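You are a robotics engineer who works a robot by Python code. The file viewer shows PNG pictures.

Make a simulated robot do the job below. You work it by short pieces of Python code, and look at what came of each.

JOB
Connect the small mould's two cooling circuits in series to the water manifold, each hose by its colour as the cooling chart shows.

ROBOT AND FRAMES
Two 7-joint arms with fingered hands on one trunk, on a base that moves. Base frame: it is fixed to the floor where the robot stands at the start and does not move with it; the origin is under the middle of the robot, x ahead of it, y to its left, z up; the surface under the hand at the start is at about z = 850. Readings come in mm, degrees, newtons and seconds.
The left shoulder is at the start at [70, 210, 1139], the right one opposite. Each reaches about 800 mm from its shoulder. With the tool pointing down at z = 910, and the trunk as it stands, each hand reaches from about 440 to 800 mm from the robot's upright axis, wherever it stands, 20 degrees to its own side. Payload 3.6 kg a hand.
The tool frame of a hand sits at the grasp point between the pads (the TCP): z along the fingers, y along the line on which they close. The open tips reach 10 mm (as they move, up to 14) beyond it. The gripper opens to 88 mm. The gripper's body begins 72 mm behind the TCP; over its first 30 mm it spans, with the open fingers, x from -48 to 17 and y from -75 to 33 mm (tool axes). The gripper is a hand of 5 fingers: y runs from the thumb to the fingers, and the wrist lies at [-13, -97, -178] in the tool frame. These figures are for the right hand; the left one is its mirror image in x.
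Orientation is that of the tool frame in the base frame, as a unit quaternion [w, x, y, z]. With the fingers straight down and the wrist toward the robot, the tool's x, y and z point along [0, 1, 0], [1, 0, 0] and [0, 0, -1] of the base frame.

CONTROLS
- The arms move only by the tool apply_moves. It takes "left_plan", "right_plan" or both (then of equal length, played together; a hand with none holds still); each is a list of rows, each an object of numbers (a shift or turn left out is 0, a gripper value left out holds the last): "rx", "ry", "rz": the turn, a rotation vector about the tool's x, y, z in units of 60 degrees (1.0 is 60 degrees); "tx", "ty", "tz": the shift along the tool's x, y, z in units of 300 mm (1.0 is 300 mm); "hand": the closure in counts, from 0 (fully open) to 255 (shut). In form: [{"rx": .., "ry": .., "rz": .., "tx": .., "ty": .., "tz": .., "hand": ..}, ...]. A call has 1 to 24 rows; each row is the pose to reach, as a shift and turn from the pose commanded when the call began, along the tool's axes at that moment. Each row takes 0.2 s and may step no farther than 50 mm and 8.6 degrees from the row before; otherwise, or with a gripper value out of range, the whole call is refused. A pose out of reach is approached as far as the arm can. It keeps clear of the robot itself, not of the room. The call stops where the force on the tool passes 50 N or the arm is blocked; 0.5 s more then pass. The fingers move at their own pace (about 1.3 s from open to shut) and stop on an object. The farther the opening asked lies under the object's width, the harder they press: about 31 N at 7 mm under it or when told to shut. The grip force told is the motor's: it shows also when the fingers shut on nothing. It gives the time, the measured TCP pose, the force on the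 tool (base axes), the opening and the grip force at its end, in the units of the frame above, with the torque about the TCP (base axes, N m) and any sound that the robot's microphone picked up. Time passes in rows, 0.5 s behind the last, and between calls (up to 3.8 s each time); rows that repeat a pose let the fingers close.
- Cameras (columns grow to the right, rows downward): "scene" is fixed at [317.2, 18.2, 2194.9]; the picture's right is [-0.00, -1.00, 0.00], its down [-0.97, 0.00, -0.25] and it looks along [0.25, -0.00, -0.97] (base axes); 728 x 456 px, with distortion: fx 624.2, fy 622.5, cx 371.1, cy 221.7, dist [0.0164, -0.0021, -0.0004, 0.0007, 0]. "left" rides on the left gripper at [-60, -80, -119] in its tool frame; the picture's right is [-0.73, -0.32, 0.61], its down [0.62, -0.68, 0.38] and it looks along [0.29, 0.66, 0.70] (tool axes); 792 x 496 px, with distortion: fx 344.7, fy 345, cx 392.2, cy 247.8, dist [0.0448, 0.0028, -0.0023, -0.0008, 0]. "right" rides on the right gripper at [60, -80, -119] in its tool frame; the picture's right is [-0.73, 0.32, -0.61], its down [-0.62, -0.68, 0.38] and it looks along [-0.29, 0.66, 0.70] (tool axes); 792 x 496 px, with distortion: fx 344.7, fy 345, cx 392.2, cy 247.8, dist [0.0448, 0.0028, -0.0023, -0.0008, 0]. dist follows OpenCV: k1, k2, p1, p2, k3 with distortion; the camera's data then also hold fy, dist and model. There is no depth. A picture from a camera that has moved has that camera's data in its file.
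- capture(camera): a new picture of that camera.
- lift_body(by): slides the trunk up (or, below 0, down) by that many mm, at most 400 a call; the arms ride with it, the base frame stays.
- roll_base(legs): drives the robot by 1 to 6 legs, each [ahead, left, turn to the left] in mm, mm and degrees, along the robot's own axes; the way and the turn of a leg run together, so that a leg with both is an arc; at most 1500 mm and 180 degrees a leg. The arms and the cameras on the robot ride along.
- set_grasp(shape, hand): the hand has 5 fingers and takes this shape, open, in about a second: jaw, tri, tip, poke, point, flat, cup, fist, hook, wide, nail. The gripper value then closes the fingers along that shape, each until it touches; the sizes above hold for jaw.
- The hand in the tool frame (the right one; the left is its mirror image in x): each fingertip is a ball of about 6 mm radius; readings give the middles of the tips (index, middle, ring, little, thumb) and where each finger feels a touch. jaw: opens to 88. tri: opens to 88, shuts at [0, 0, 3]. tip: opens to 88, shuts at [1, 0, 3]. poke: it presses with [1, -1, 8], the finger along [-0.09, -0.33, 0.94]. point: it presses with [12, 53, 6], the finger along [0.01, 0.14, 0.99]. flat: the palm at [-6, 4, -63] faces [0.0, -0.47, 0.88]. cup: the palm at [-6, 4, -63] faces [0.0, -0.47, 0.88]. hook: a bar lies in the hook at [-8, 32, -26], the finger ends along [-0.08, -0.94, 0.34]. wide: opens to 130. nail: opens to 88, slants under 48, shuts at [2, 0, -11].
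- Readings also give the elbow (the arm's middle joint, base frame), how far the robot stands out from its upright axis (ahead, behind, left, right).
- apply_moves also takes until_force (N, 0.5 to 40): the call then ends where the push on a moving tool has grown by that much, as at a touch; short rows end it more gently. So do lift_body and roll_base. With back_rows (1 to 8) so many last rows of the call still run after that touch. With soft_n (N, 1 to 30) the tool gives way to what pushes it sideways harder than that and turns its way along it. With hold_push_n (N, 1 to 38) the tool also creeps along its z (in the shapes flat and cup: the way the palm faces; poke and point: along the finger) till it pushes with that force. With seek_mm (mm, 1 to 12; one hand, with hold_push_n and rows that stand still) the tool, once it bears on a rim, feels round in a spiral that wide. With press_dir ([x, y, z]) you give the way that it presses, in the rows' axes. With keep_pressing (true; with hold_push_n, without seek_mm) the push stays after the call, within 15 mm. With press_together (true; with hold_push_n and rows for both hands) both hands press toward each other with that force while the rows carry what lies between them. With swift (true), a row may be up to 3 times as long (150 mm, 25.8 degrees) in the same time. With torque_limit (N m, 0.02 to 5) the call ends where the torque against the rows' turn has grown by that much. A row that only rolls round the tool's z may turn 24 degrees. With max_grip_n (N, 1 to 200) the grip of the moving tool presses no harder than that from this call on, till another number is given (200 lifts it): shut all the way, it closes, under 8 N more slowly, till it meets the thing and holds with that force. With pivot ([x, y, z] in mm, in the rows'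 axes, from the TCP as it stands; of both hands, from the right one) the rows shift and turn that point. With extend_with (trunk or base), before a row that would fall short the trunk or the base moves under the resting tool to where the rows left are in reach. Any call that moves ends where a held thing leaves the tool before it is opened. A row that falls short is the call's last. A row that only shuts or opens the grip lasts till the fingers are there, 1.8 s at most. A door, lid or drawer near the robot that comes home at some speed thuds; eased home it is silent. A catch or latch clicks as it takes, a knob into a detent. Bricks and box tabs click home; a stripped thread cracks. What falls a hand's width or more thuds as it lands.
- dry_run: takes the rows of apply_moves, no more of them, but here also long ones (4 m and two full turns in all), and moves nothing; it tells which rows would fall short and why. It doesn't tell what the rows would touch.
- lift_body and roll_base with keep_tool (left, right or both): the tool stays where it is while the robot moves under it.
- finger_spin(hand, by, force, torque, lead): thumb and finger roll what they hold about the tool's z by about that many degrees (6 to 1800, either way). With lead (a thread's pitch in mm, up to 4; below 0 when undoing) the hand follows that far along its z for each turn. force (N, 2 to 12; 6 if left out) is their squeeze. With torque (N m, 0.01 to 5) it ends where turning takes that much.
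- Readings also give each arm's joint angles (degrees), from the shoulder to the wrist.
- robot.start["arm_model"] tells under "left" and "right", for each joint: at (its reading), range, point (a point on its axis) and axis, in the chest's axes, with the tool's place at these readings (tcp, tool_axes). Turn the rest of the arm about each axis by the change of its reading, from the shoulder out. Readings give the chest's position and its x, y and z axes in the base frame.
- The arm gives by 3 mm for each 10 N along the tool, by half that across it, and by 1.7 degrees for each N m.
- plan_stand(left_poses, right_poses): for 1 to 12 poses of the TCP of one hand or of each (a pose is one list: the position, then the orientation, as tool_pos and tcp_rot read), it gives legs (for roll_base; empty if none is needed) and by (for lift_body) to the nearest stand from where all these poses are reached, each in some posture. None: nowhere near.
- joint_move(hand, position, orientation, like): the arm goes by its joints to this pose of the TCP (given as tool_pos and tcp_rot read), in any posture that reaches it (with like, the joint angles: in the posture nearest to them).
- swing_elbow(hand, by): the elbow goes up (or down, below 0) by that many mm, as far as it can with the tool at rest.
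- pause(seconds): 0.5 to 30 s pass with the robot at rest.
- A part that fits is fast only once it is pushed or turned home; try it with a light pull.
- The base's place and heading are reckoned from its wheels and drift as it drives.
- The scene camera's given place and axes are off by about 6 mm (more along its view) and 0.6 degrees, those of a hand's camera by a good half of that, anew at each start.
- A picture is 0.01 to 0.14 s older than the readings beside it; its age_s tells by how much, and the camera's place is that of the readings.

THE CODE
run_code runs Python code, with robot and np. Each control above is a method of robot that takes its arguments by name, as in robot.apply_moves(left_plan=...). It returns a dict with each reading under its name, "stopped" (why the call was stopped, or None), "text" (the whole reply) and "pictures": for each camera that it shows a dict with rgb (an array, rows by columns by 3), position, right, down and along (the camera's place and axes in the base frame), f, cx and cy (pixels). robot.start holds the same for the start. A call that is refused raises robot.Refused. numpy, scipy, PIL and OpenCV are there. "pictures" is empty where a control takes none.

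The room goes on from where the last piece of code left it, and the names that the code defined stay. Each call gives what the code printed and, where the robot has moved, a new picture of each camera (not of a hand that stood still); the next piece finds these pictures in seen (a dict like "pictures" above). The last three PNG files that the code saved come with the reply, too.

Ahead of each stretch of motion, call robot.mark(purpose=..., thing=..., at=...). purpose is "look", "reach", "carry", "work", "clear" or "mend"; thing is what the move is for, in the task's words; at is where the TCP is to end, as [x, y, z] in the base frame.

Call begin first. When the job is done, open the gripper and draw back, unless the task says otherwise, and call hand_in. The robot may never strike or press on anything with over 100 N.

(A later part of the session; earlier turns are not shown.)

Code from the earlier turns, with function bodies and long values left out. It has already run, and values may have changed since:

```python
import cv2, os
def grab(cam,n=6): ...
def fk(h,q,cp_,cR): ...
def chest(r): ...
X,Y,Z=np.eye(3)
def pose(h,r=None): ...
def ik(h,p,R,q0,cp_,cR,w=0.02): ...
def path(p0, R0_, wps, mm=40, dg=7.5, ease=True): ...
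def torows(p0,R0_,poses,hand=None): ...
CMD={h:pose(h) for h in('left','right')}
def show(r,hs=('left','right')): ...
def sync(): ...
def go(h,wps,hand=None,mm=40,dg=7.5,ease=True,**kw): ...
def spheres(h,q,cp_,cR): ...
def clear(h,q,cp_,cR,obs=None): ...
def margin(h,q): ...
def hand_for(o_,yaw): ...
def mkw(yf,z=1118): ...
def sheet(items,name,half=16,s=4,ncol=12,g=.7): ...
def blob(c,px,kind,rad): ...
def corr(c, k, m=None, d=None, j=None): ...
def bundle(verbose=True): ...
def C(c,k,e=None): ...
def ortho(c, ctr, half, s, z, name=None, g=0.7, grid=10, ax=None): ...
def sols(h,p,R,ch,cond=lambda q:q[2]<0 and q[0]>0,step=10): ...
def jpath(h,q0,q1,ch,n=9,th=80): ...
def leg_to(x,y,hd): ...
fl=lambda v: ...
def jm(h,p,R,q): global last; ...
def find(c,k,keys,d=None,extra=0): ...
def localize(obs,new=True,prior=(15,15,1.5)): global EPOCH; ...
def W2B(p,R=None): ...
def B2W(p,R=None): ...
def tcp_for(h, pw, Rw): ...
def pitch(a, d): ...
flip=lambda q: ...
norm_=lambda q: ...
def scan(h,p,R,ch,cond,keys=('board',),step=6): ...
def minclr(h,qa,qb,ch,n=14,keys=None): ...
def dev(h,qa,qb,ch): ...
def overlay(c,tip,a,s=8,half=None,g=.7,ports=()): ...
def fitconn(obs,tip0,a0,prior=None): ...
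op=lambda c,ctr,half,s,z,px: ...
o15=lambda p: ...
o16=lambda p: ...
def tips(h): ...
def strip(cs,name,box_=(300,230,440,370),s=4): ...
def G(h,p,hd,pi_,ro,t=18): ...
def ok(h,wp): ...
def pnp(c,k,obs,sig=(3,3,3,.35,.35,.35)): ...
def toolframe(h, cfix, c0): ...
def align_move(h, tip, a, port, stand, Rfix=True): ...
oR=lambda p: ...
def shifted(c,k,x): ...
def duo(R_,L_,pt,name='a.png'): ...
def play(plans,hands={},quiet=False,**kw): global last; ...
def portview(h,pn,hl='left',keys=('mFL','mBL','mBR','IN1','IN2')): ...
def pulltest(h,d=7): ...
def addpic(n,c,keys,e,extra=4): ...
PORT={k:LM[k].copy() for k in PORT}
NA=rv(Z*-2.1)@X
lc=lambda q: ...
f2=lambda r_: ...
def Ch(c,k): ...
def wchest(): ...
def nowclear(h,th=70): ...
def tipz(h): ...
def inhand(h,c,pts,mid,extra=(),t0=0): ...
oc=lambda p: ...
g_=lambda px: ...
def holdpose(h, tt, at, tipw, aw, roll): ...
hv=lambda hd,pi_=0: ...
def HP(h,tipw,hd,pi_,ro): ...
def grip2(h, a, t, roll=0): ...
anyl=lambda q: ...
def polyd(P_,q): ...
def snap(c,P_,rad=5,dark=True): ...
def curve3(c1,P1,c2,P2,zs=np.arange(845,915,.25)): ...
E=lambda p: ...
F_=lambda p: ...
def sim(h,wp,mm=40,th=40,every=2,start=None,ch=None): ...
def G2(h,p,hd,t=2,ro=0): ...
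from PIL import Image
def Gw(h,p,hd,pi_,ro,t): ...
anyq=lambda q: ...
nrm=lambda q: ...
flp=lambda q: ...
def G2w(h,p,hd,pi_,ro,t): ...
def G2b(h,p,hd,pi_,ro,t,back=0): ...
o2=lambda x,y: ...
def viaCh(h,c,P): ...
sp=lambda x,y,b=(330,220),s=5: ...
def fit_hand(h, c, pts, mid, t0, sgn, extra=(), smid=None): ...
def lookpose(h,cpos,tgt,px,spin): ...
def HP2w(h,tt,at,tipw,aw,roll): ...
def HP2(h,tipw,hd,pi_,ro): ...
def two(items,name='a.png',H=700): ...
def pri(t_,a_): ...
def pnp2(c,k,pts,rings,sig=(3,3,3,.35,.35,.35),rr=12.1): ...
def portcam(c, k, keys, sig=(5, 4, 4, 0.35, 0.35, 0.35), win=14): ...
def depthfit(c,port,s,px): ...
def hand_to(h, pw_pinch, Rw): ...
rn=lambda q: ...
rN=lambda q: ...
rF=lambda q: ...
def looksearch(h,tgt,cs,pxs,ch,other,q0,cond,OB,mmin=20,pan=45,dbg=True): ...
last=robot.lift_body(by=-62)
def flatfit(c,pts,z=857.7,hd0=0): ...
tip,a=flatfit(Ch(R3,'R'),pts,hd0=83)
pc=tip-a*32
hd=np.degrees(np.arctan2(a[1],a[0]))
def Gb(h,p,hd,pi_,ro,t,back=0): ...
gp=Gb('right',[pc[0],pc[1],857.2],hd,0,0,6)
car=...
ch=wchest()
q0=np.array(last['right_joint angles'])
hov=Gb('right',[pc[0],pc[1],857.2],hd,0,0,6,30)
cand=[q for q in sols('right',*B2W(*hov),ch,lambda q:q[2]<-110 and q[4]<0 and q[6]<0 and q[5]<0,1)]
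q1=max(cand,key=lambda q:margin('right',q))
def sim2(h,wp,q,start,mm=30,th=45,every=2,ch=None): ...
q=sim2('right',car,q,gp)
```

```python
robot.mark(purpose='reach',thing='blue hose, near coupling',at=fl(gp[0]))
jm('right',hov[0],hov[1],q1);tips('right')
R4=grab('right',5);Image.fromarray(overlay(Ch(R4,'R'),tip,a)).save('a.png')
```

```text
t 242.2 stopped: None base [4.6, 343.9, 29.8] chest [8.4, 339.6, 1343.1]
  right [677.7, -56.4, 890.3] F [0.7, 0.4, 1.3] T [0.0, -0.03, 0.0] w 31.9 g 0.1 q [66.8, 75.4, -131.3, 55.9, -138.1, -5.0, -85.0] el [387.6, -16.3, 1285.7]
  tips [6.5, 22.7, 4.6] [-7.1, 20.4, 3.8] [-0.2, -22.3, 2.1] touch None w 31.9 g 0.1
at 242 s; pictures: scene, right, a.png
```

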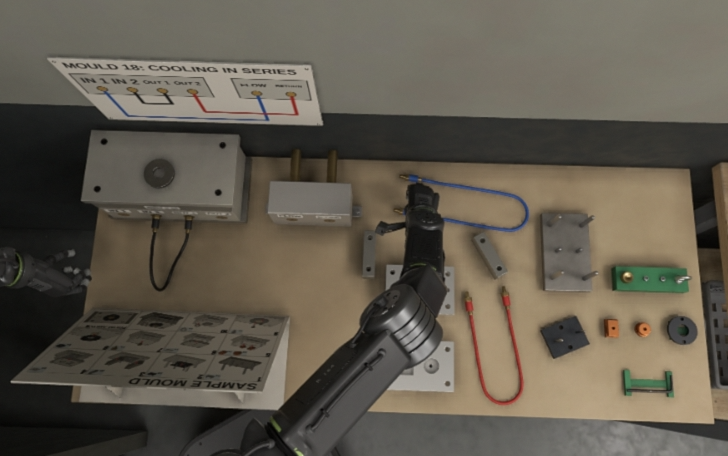

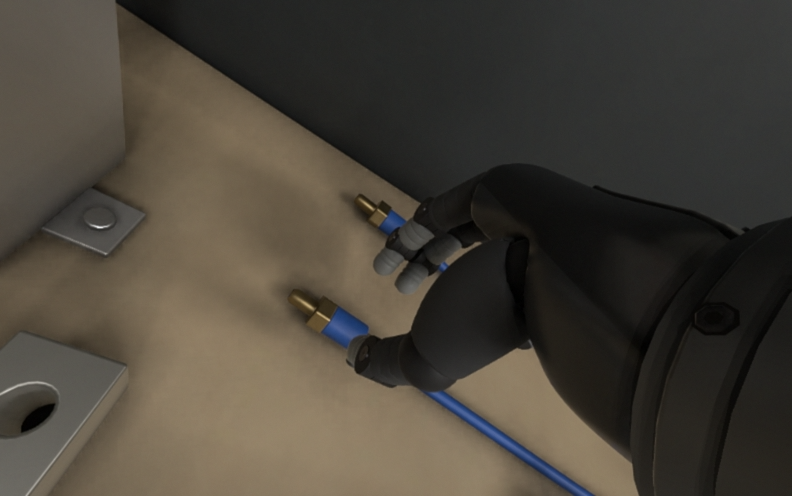

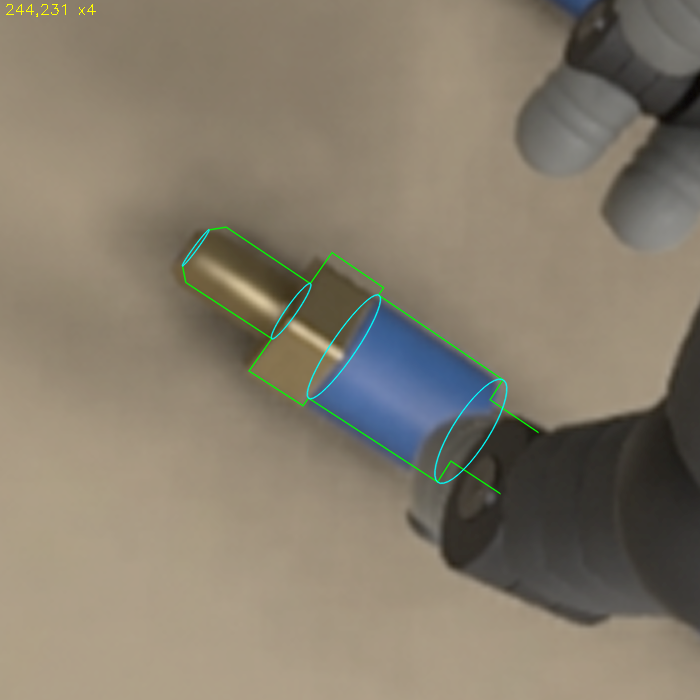

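```python
o4=lambda x,y:np.array([244+x/4,231+y/4])
tip,a=flatfit(Ch(R4,'R'),[(0,o4(191,251)),(14,o4(284,313)),(22,o4(339,350))],hd0=80)
hd=80.3;a=hv(hd);pc=tip-a*32;print(pc)
def touchdown(h,pc,hd,t=6,hand=182,ro=0,z=857.2):
    g=Gb(h,[pc[0],pc[1],z],hd,0,ro,t);g1=(g[0]+Z*4,g[1])
    go(h,[g1],hand=hand,mm=10,quiet=True);f0=np.array(last[h+'_contact_force']);tipz(h)
    play({h:[(g1[0]-Z*k,g[1]) for k in range(1,10)]},quiet=True,until_force=1.6);print(last['stopped']);tipz(h);tips(h);print('cmd',CMD[h][0],'is',pose(h)[0])
touchdown('right',pc,hd)
R5=grab('right',4);strip([R5],'a.png',(300,230,440,370),5)
```

```text
tip [677.8 -32.5 857.5] heading 79.1 pitch -0.2 res [-0.7 -0.5  1.   0.7 -0.3 -0.2 -0.2 -0.1]
[672.4 -64.  857.5]
  tip heights [860.9 859.5 861.1] F [0.4, 0.1, -1.1]
stopped in row 6 (right hand): the force on the tool changed by as much as was asked; the commanded pose now lies on the row's line, as far along as the tool got
  tip heights [857.7 856.8 857.4] F [0.2, -0.4, 0.5]
  tips [8.2, 18.5, 3.2] [-7.4, 17.7, 2.5] [-0.7, -19.4, 2.7] touch [None, [-10.1, 17.2, 9.8], None, None, None] w 25.0 g 0.0
cmd [677.9 -52.9 860.1] is [677.9 -52.9 860.1]
at 245 s; pictures: scene, right, a.png
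```

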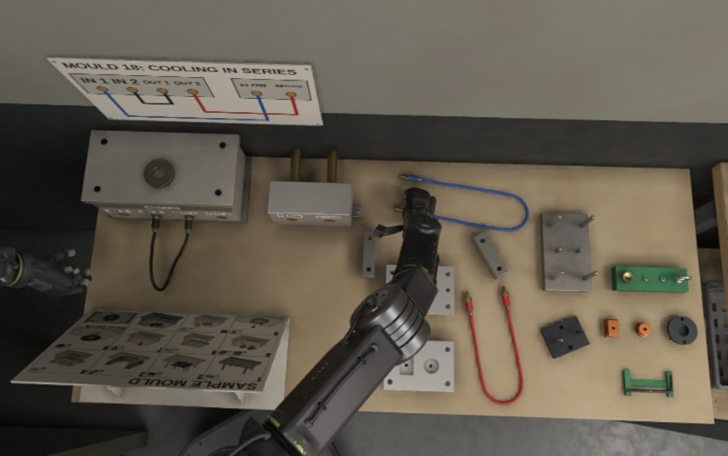

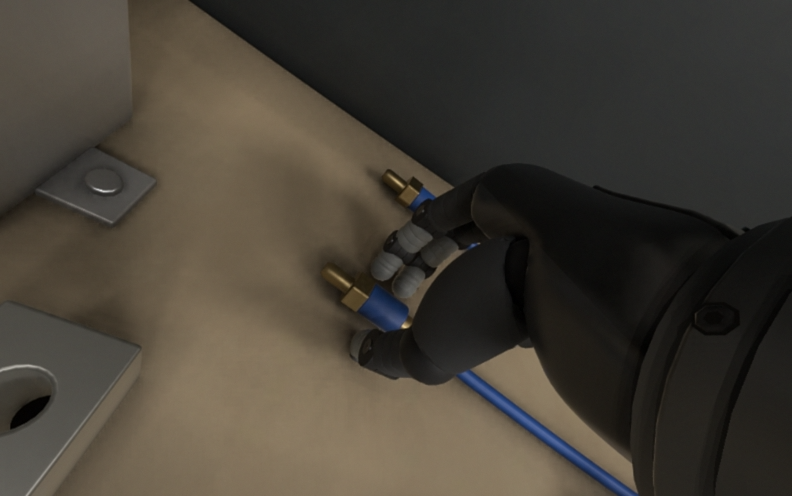

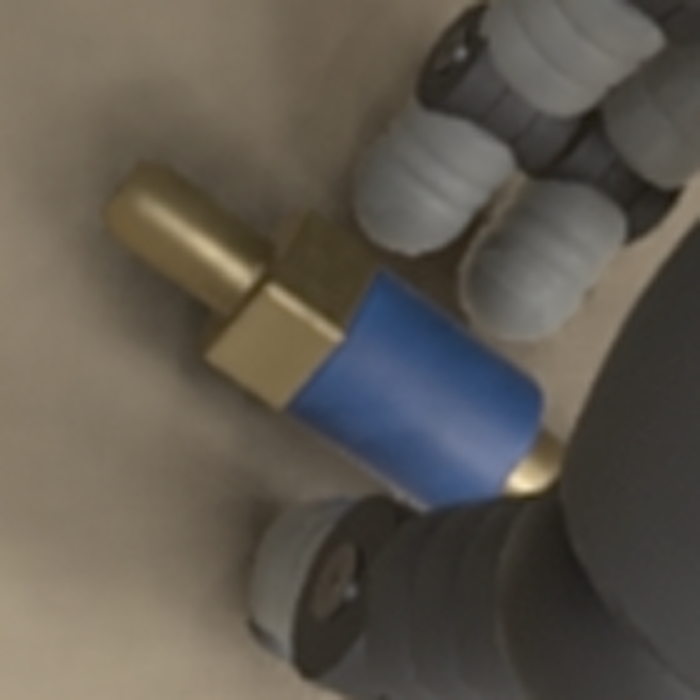

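```python
p,R=CMD['right']
play({'right':[(p,R)]*4},{'right':255},quiet=True,max_grip_n=12);tips('right');tipz('right')
Ra=grab('right',2)
robot.mark(purpose='carry',thing='blue hose, near coupling to IN 1',at=fl(car[-2][0]))
if last['right_width']>10:
    go('right',[(p+Z*15,R)],mm=4,quiet=True);tips('right');show(last,['right'])
Rb=grab('right',3);strip([Ra,Rb],'a.png',(300,230,440,370),5)
```

```text
tips [6.5, 13.7, 3.0] [-7.2, 12.2, 3.7] [0.0, -12.9, 1.8] touch [[7.2, 8.4, 2.4], [-6.4, 8.6, 0.7], None, None, [-0.3, -9.3, 4.2]] w 12.9 g 12.0
  tip heights [858.2 856.1 858.7] F [-0.1, -0.2, 1.4]
  tips [7.6, 12.1, 2.9] [-7.2, 12.2, 3.7] [-0.2, -11.9, 1.5] touch [[6.6, 8.3, 2.9], [-6.7, 7.9, 2.7], None, None, [0.5, -8.9, 3.3]] w 12.6 g 11.8
t 248.3 stopped: None base [4.6, 343.9, 29.8] chest [8.5, 339.6, 1343.1]
  right [676.7, -51.9, 875.6] F [-0.4, 0.4, -0.5] T [-0.01, 0.02, 0.03] w 12.6 g 11.8 q [59.9, 73.3, -125.1, 53.0, -135.3, -5.5, -87.7] el [391.3, -13.9, 1274.8]
  | right_touch: [[6.6, 8.3, 2.9], [-6.7, 7.9, 2.7], -, -, [0.5, -8.9, 3.3]]
  | right joints allow a turn about the tool's z of: [80.0, -30.0]
at 248 s; pictures: scene, right, a.png
```

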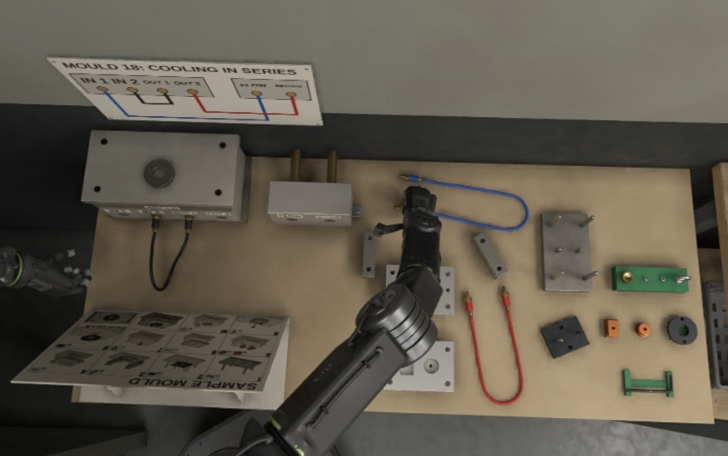

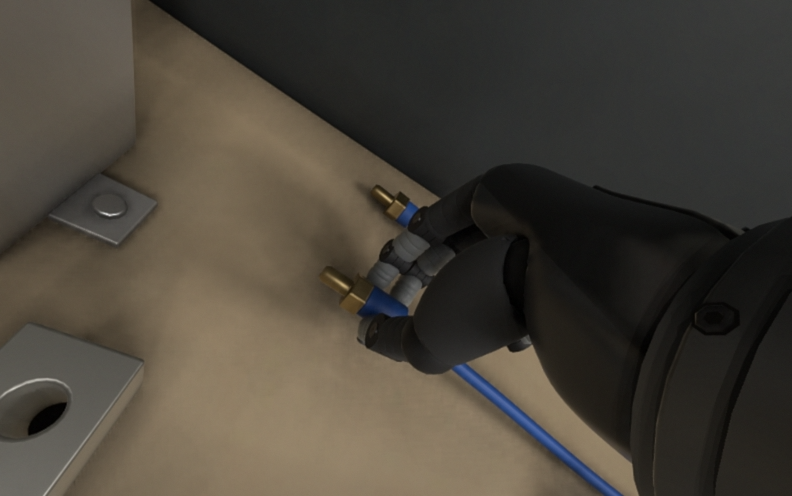

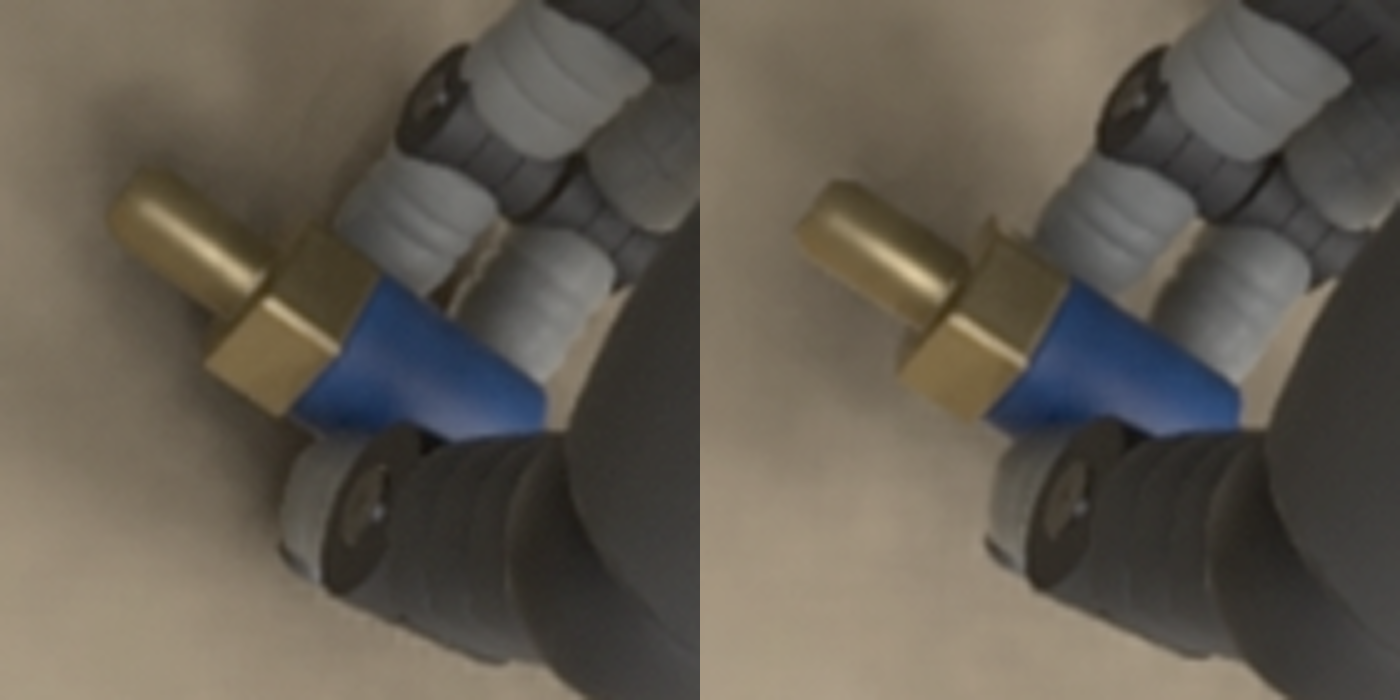

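```python
wp=car[:3]
print(ok('right',car))
go('right',wp,mm=24,dg=6,quiet=True);show(last,['right']);tips('right')
Rc_=grab('right',2);strip([Rb,Rc_],'a.png',(300,230,440,370),5)
```

```text
right hand would fall short: row 2, 3 (row 2: joint 3, 5 at its end (1 is at the shoulder); short by 132.0 mm and 9.0 degrees; another posture of the arm reaches the last pose; with extend_with the robot looks for a place from which the rows are in reach)
right fingertips at the last pose, as now bent (base frame): [[645.0, 546.0, 893.0], [632.0, 548.0, 890.0], [606.0, 532.0, 944.0], [595.0, 531.0, 946.0], [639.0, 566.0, 906.0]]
False
t 249.6 stopped: None base [4.6, 343.9, 29.8] chest [8.6, 339.5, 1343.1]
  right [665.2, -32.5, 931.7] F [-0.1, -0.3, -0.6] T [0.0, 0.02, 0.02] w 12.6 g 12.1 q [92.7, 84.9, -148.0, 70.2, -159.4, -2.3, -66.6] el [360.5, -49.3, 1321.3]
  | right_touch: [[7.2, 9.4, 2.8], [-7.1, 8.7, 2.1], -, -, [0.1, -7.8, 3.2]]
  | right hand out of reach, approached as far as the arm can: row 4 (row 4: joint 3, 5 at its end (1 is at the shoulder); short by 14.0 mm and 1.0 degrees)
  | right joints allow a turn about the tool's z of: [0.0, 0.0]
  tips [7.6, 12.1, 2.9] [-7.2, 12.2, 3.7] [-0.2, -11.9, 1.5] touch [[7.2, 9.4, 2.8], [-7.1, 8.7, 2.1], None, None, [0.1, -7.8, 3.2]] w 12.6 g 12.1
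at 250 s; pictures: scene, right, a.png
```

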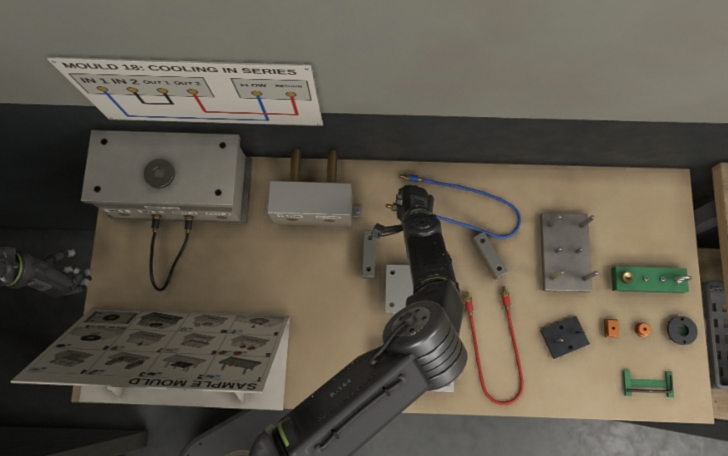

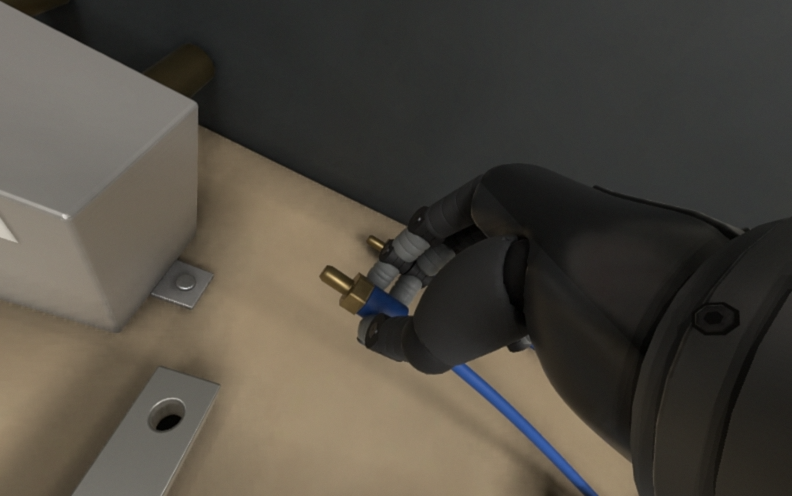

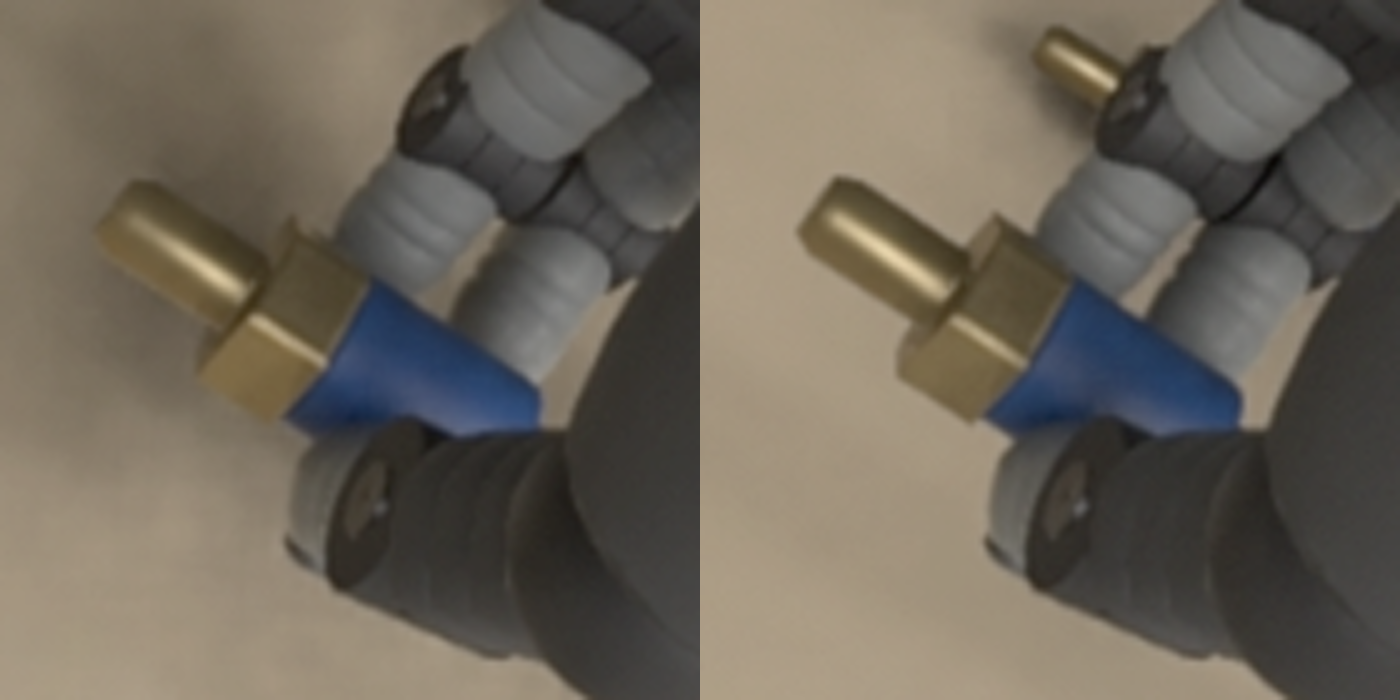

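```python
sync();ch=chest(last);q0=np.array(last['right_joint angles'])
def jposes(h,qs,n=6,ch=None):
    # tool poses along a joint path, tied to the measured pose at its start
    ch=ch or chest(last);_,_,tp0,tR0=fk(h,qs[0],*ch);p,R=CMD[h];dp=p-tp0;dR=tR0.T@R;out=[]
    for qa,qb in zip(qs[:-1],qs[1:]):
        for t in np.linspace(0,1,n+1)[1:]:
            _,_,tp,tR=fk(h,qa+(qb-qa)*t,*ch);out.append((tp+dp,tR@dR))
    return out
def descr(p,R,t=6,sx=1):
    a_=R@np.array([sx*np.cos(np.radians(t)),0,np.sin(np.radians(t))]);return p.round(0),'hd',round(np.degrees(np.arctan2(a_[1],a_[0]))),'pitch',round(np.degrees(np.arcsin(a_[2]))),'roll',round(-np.degrees(np.arcsin((R@Y)[2])))
qb,e=ik('right',*car[1],np.array([100,108,-130,100,-130,24,-110.]),*ch);print(qb.round(0),e)
ps=jposes('right',[q0,qb],8)
for p,R in ps: print(descr(p,R))
print(robot.dry_run(right_plan=torows(*CMD['right'],ps+car[2:]))['text'])
```

```text
[ 100.  112. -128.  106. -130.   26. -109.] 0.0015762107861318475
(array([659., -25., 937.]), 'hd', 78, 'pitch', 8, 'roll', -1)
(array([653., -18., 944.]), 'hd', 77, 'pitch', 10, 'roll', -2)
(array([646.,  -9., 952.]), 'hd', 76, 'pitch', 11, 'roll', -2)
(array([638.,  -0., 961.]), 'hd', 75, 'pitch', 12, 'roll', -2)
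(array([629.,   9., 972.]), 'hd', 74, 'pitch', 13, 'roll', -2)
(array([620.,  20., 984.]), 'hd', 74, 'pitch', 14, 'roll', -1)
(array([609.,  31., 997.]), 'hd', 75, 'pitch', 14, 'roll', 0)
(array([ 597.,   42., 1012.]), 'hd', 76, 'pitch', 15, 'roll', 0)
every row is in reach
right fingertips at the last pose, as now bent (base frame): [[645.0, 544.0, 892.0], [632.0, 546.0, 889.0], [605.0, 530.0, 943.0], [595.0, 529.0, 945.0], [639.0, 564.0, 905.0]]
at 250 s; pictures: scene
```

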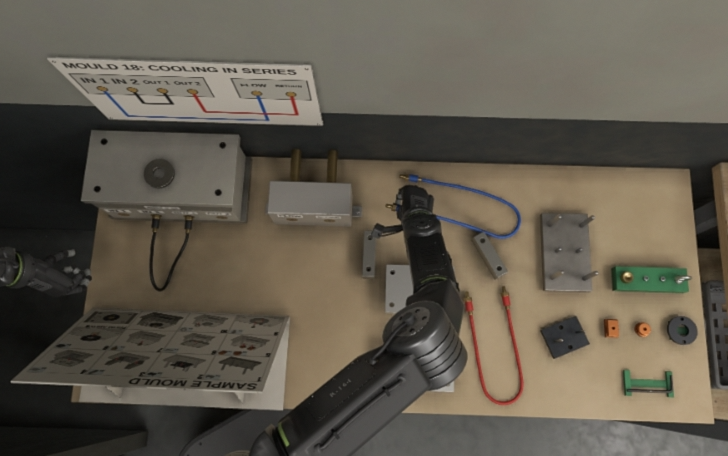

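```python
rows=ps+path(*ps[-1],[car[2]],mm=24,dg=6)
if ok('right',rows):
    play({'right':rows},quiet=True);show(last,['right']);tips('right')
    Rd=grab('right',2);strip([Rc_,Rd],'a.png',(300,230,440,370),5)
```

```text
t 253.8 stopped: None base [4.6, 343.9, 29.8] chest [7.9, 339.8, 1347.1]
  right [529.7, 207.9, 1084.9] F [-0.3, 0.5, 0.2] T [0.01, -0.06, 0.0] w 12.1 g 11.6 q [98.9, 99.1, -120.6, 138.7, -145.4, 68.1, -55.1] el [303.5, -84.9, 1328.5]
  | right_touch: [[7.1, 7.5, 2.4], [-8.1, 8.2, 1.7], -, -, [-1.2, -7.9, 2.2]]
  | right joints allow a turn about the tool's z of: [20.0, -170.0]
  tips [7.6, 12.1, 2.9] [-8.1, 10.6, 2.6] [-1.6, -12.1, 2.6] touch [[7.1, 7.5, 2.4], [-8.1, 8.2, 1.7], None, None, [-1.2, -7.9, 2.2]] w 12.1 g 11.6
at 254 s; pictures: scene, right, a.png
```

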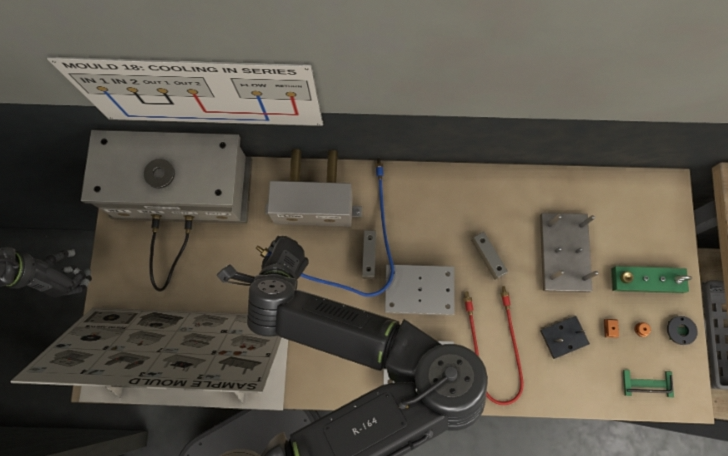

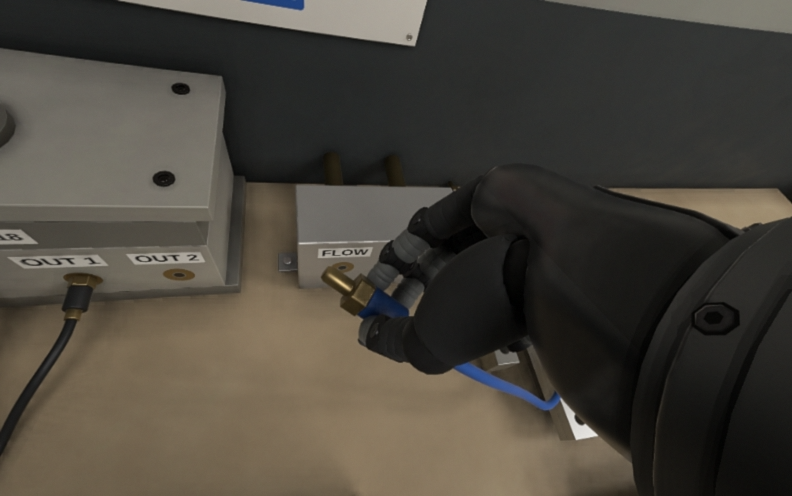

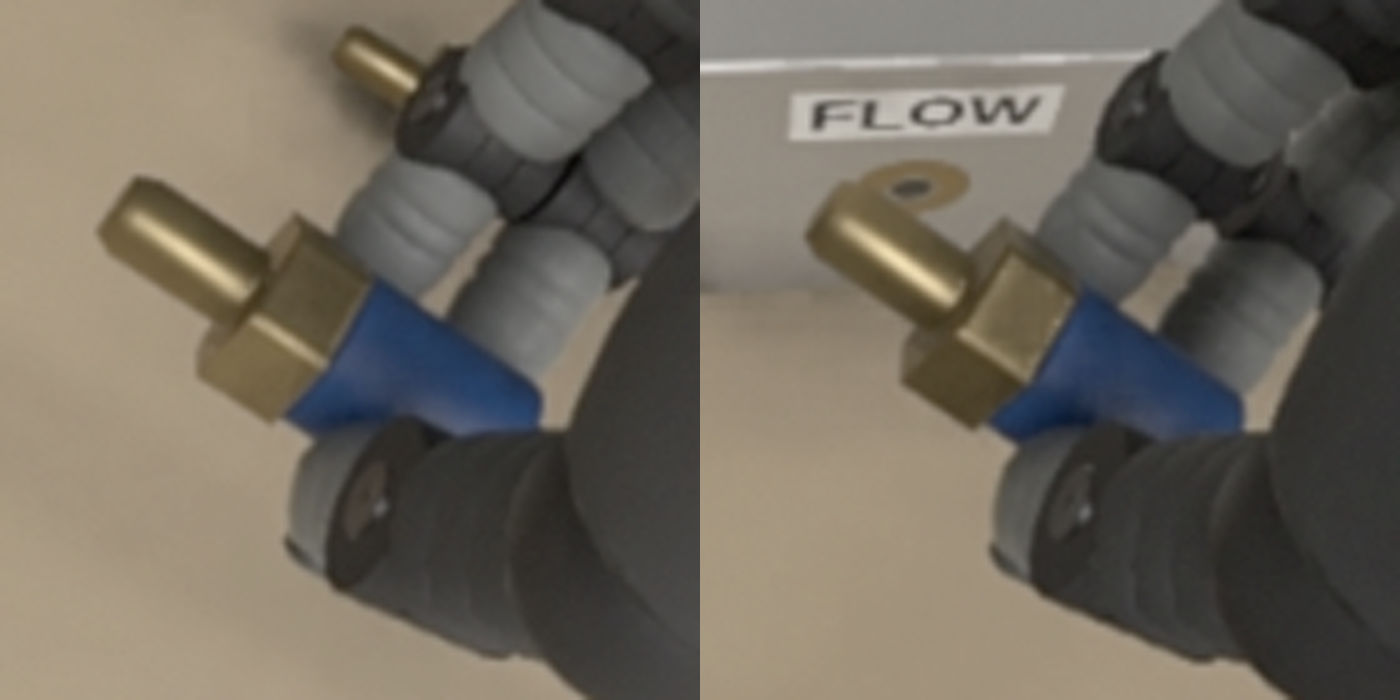

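```python
w3=Gb('right',(515,400,1075),35,15,20,6)
sim('right',[w3]+car[4:],th=50,mm=40)
if ok('right',[w3]+car[4:]):
    go('right',[w3],mm=22,dg=6,quiet=True);show(last,['right']);tips('right')
    Re=grab('right',2);strip([Rd,Re],'a.png',(300,230,440,370),5)
```

```text
[  99.   93. -121.  138. -144.   70.  -48.] 0 {}
[  97.   73. -118.  135. -137.   79.  -29.] 0 {}
[  98.   55. -118.  127. -126.   80.  -14.] 0 {}
[  92.   43. -113.  112. -118.   77.   -8.] 0 {}
[  84.   33. -109.   91. -110.   71.   -7.] 0 {}
[  76.   21. -106.   67. -104.   66.   -8.] 0 {}
[  68.    8. -104.   38. -102.   62.  -14.] 0 {'mould': (27, 'cam')}
t 257.1 stopped: None base [4.6, 343.9, 29.8] chest [8.6, 341.5, 1340.3]
  right [513.7, 406.5, 1077.7] F [-0.7, 0.0, -0.6] T [-0.01, -0.06, -0.02] w 12.0 g 11.9 q [104.9, 47.7, -123.8, 124.8, -119.8, 77.4, -7.4] el [465.4, 119.1, 1382.3]
  | right_touch: [[7.2, 7.7, 2.6], [-9.8, 8.5, 2.3], -, -, [-0.6, -7.8, 3.2]]
  | right joints allow a turn about the tool's z of: [360.0, -50.0]
  tips [7.0, 11.5, 3.0] [-8.7, 11.3, 3.0] [-1.6, -12.1, 2.6] touch [[7.2, 7.7, 2.6], [-9.8, 8.5, 2.3], None, None, [-0.6, -7.8, 3.2]] w 12.0 g 11.9
at 257 s; pictures: scene, right, a.png
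```

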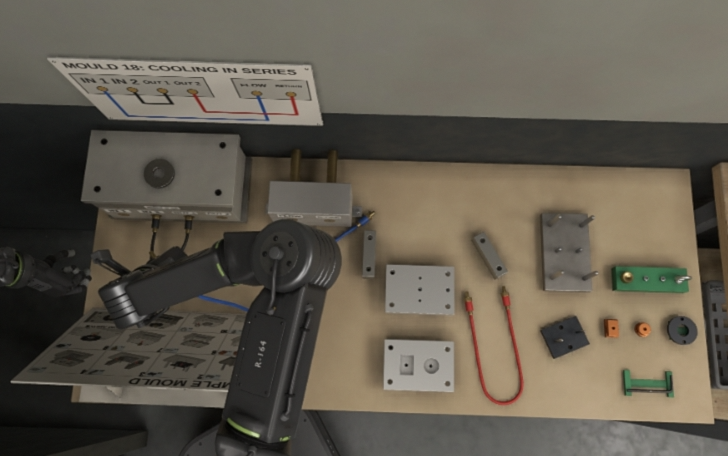

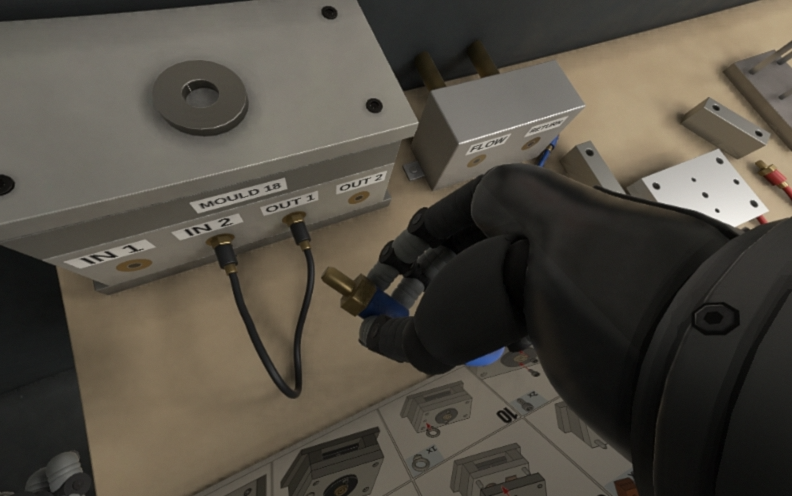

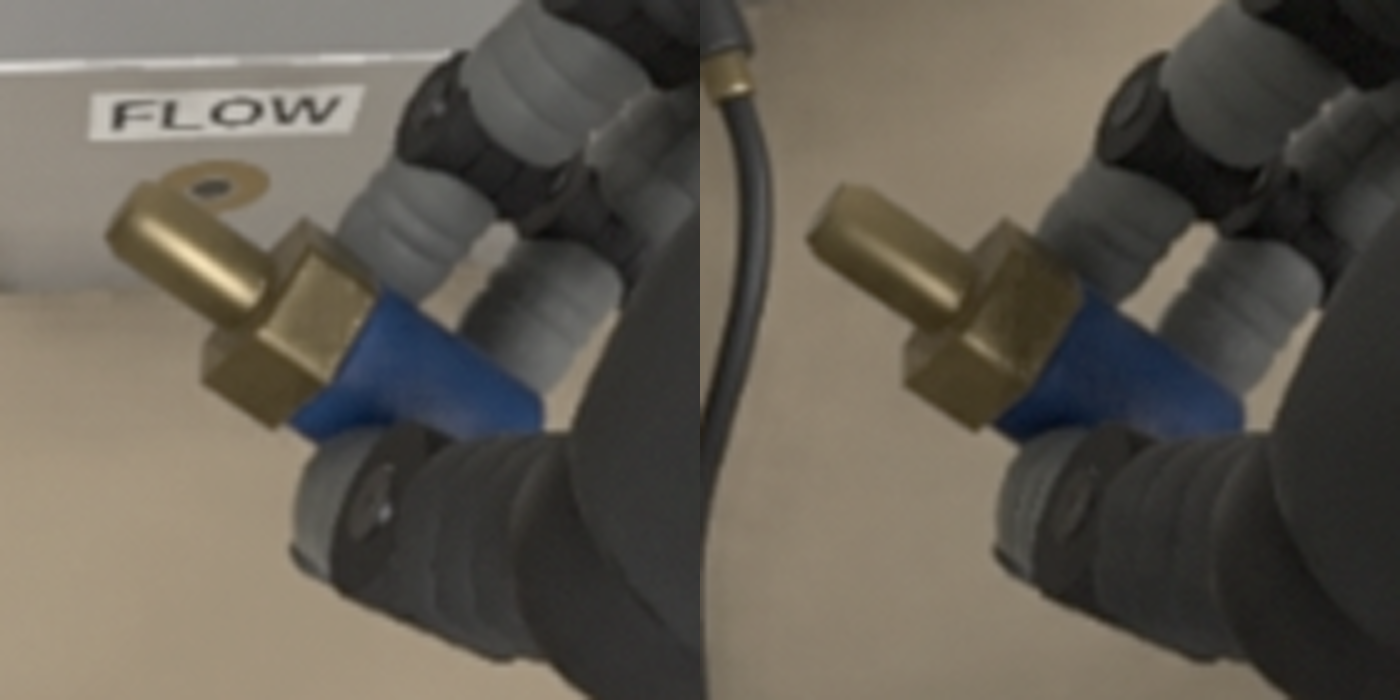

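```python
sq=lambda x,y:np.array([(x%700+.5)/5-.5+300,(y+.5)/5-.5+230])
tip,a,tt_,at_=fit_hand('right',Re,[(0,sq(829,209),.3),(14,sq(955,298),.6),(22,sq(1037,360),.4)],(-1,-.3,2.8),0,1)
Image.fromarray(overlay(Ch(Re,'R'),tip,a)).save('a.png')
def armgap(h,q):
    o='left' if h=='right' else 'right';ch=wchest();A,ra,na=spheres(h,q,*ch);B,rb,nb=spheres(o,np.array(last[o+'_joint angles']),*ch);D=np.linalg.norm(A[:,None]-B[None],axis=2)-ra[:,None]-rb[None];i,j=np.unravel_index(D.argmin(),D.shape);return round(D.min()),na[i],nb[j]
def sim3(h,wp,mm=30,th=45,every=2):
    q=np.array(last[h+'_joint angles']);ch=chest(last);wc=B2W(*ch)
    for i,(pp,RR) in enumerate(path(*CMD[h],wp,mm=mm)):
        q,e=ik(h,pp,RR,q,*ch)
        if i%every==0 or e>1: print(pp.round(0),q.round(0),round(e),{k:v for k,v in clear(h,q,*wc).items() if v[0]<th and k!='table'},armgap(h,q))
wp=[HP('right',(560,545,1065),15,10,36),HP('right',(600,545,970),5,3,42),HP('right',PORT['IN1']-NA*35,-2.1,0,42)]
fin=HP('right',PORT['IN1']+NA*14,-2.1,0,42)
sim3('right',wp+[fin]);print(ok('right',wp+[fin]))
```

```text
tip [ 539.2  412.7 1081.6] heading 32.5 pitch 10.3 res [ 0.3  0.1  1.8  2.  -1.6 -1.5 -0.2  0.5  0.8  0.5]
in tool: tip [29.2  1.4  6.7] axis [0.984, 0.076, 0.163] t 9.4 s at pinch 30.5
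[ 516.  422. 1075.] [ 104.   45. -122.  122. -118.   76.   -6.] 0 {} (161, 'hand', 'hand')
[ 522.  477. 1069.] [  99.   38. -118.  113. -115.   73.   -1.] 0 {} (111, 'hand', 'hand')
[ 528.  532. 1062.] [  95.   31. -114.  103. -112.   70.    4.] 0 {} (64, 'hand', 'hand')
[ 545.  549. 1023.] [  89.   28. -113.   93. -111.   64.    4.] 0 {} (44, 'hand', 'hand')
[567. 552. 971.] [  82.   26. -112.   81. -108.   58.    1.] 0 {} (46, 'hand', 'hand')
[585. 556. 919.] [  75.   20. -111.   66. -105.   54.   -2.] 0 {} (41, 'hand', 'hand')
[627. 556. 899.] [  71.   14. -107.   46.  -98.   53.  -16.] 0 {'mould': (23, 'hand')} (62, 'wrist', 'hand')
True
at 257 s; pictures: scene, a.png
```

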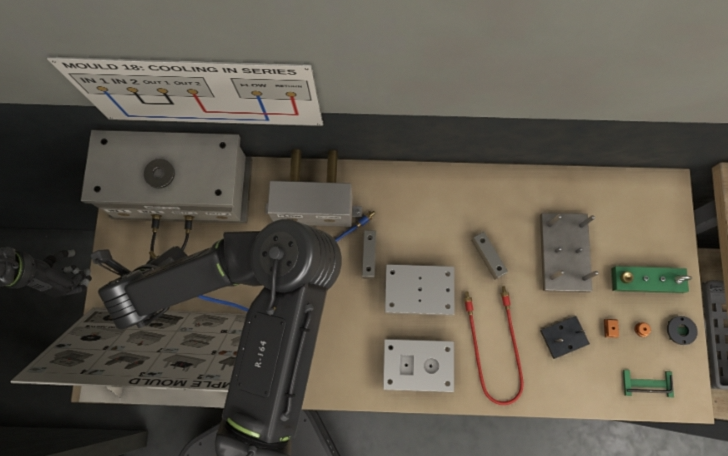

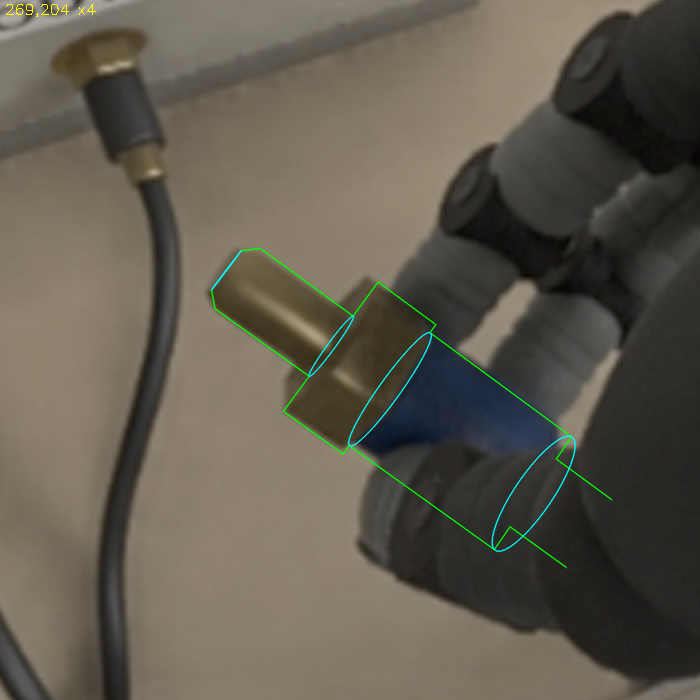

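```python
at_=np.array([np.cos(np.radians(2)),0.0,np.sin(np.radians(2))]);tt_=np.array([-1,-.3,2.8])+at_*30.5
wp=[HP('right',(565,540,1065),15,10,36),HP('right',(605,542,970),5,3,42),HP('right',PORT['IN1']-NA*35,-2.1,0,42)]
if ok('right',wp+[HP('right',PORT['IN1']+NA*14,-2.1,0,42)]):
    go('right',wp,mm=18,dg=6,quiet=True);show(last,['right']);tips('right');nowclear('right',50);nowclear('left',50)
    Rf=grab('right',6);L=grab('left',8)
    Image.fromarray(cv2.resize((255*(L['rgb']/255.)**.7).astype(np.uint8),None,fx=1.7,fy=1.7,interpolation=cv2.INTER_CUBIC)).save('l.png')
```

```text
t 261.4 stopped: None base [4.6, 343.9, 29.8] chest [8.1, 342.8, 1347.7]
  right [590.8, 557.7, 900.6] F [-0.2, -0.1, 0.2] T [0.01, 0.01, 0.02] w 11.8 g 12.0 q [71.5, 15.5, -109.3, 50.1, -88.7, 55.0, -20.2] el [443.8, 286.5, 1242.5]
  | right_touch: [[6.2, 7.6, 1.8], [-8.0, 8.1, 1.9], -, -, [-1.1, -7.3, 2.9]]
  | right joints allow a turn about the tool's z of: [30.0, -70.0]
  tips [7.0, 11.5, 3.0] [-8.2, 10.7, 3.6] [-1.6, -12.1, 2.6] touch [[6.2, 7.6, 1.8], [-8.0, 8.1, 1.9], None, None, [-1.1, -7.3, 2.9]] w 11.8 g 12.0
  clearance {'mould': (23, 'cam'), 'table': (39, 'hand')}
  clearance {'panel': (44, 'upper')}
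at 261 s; pictures: scene, right, l.png
```

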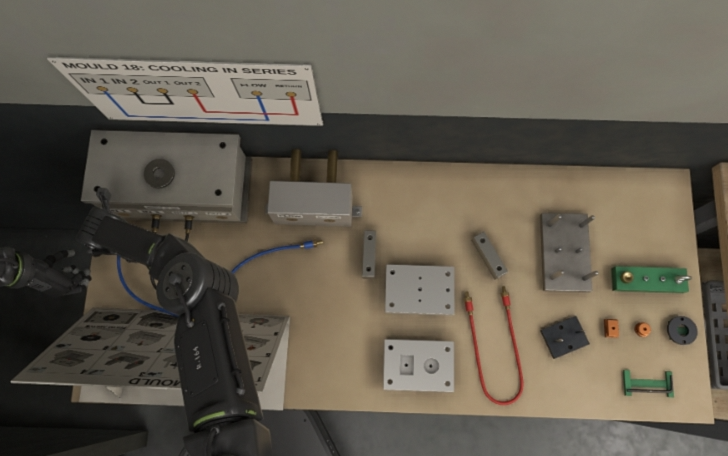

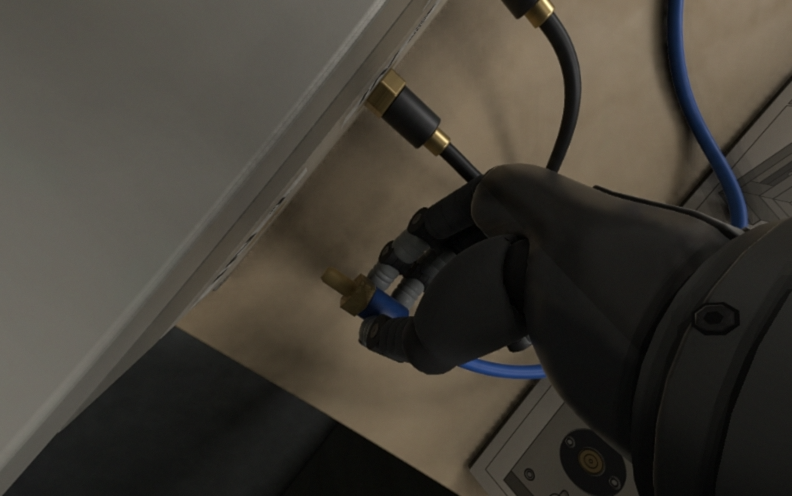

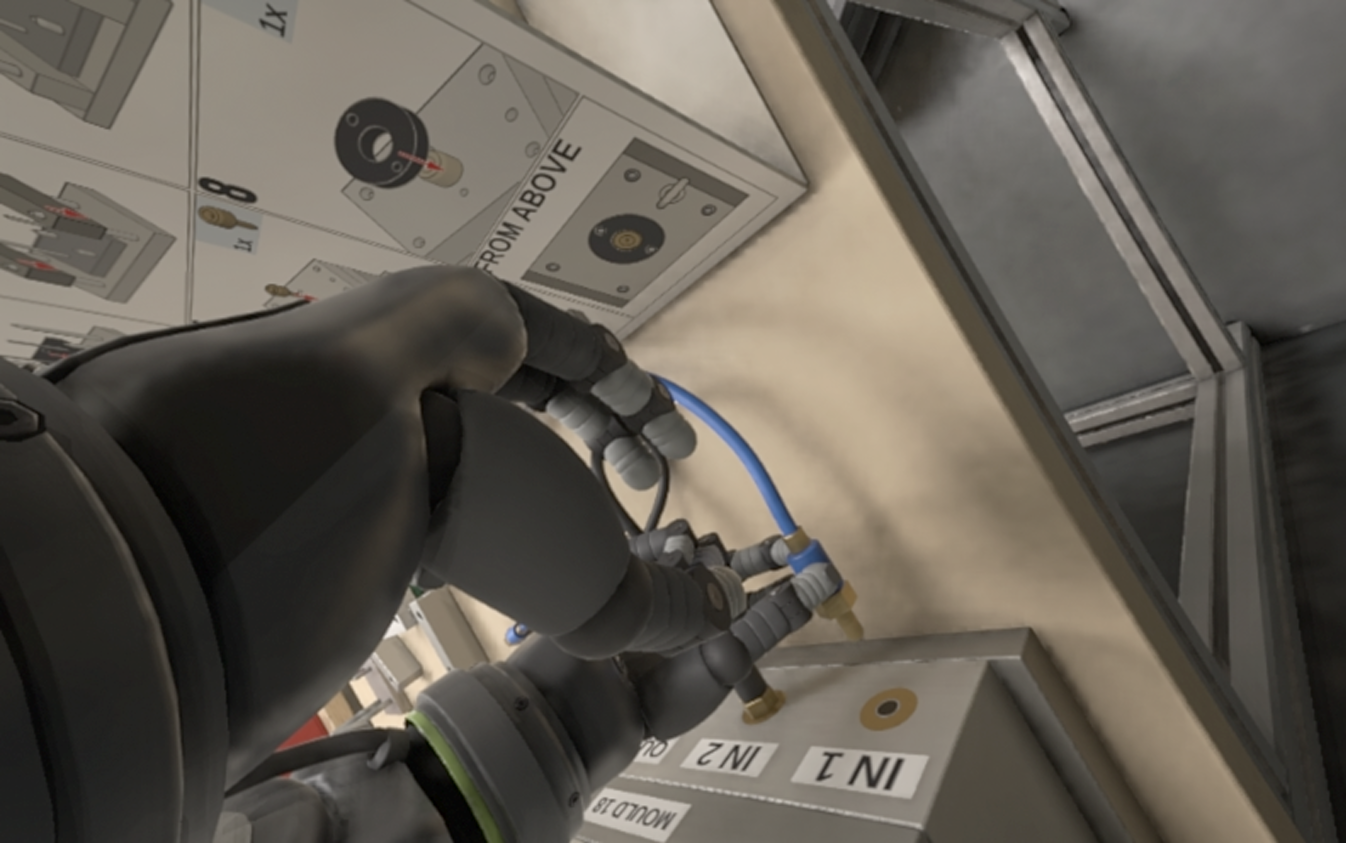

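```python
l_,r_=two([(L,(425,300,555,440),.6),(Rf,(305,245,405,335),.45)],H=700)
k1,k2=two([(Rf,(350,55,470,175),.5),(Rf,(170,150,320,330),.5)],H=600,name='b.png')
```

```text
at 261 s; pictures: a.png, b.png
```

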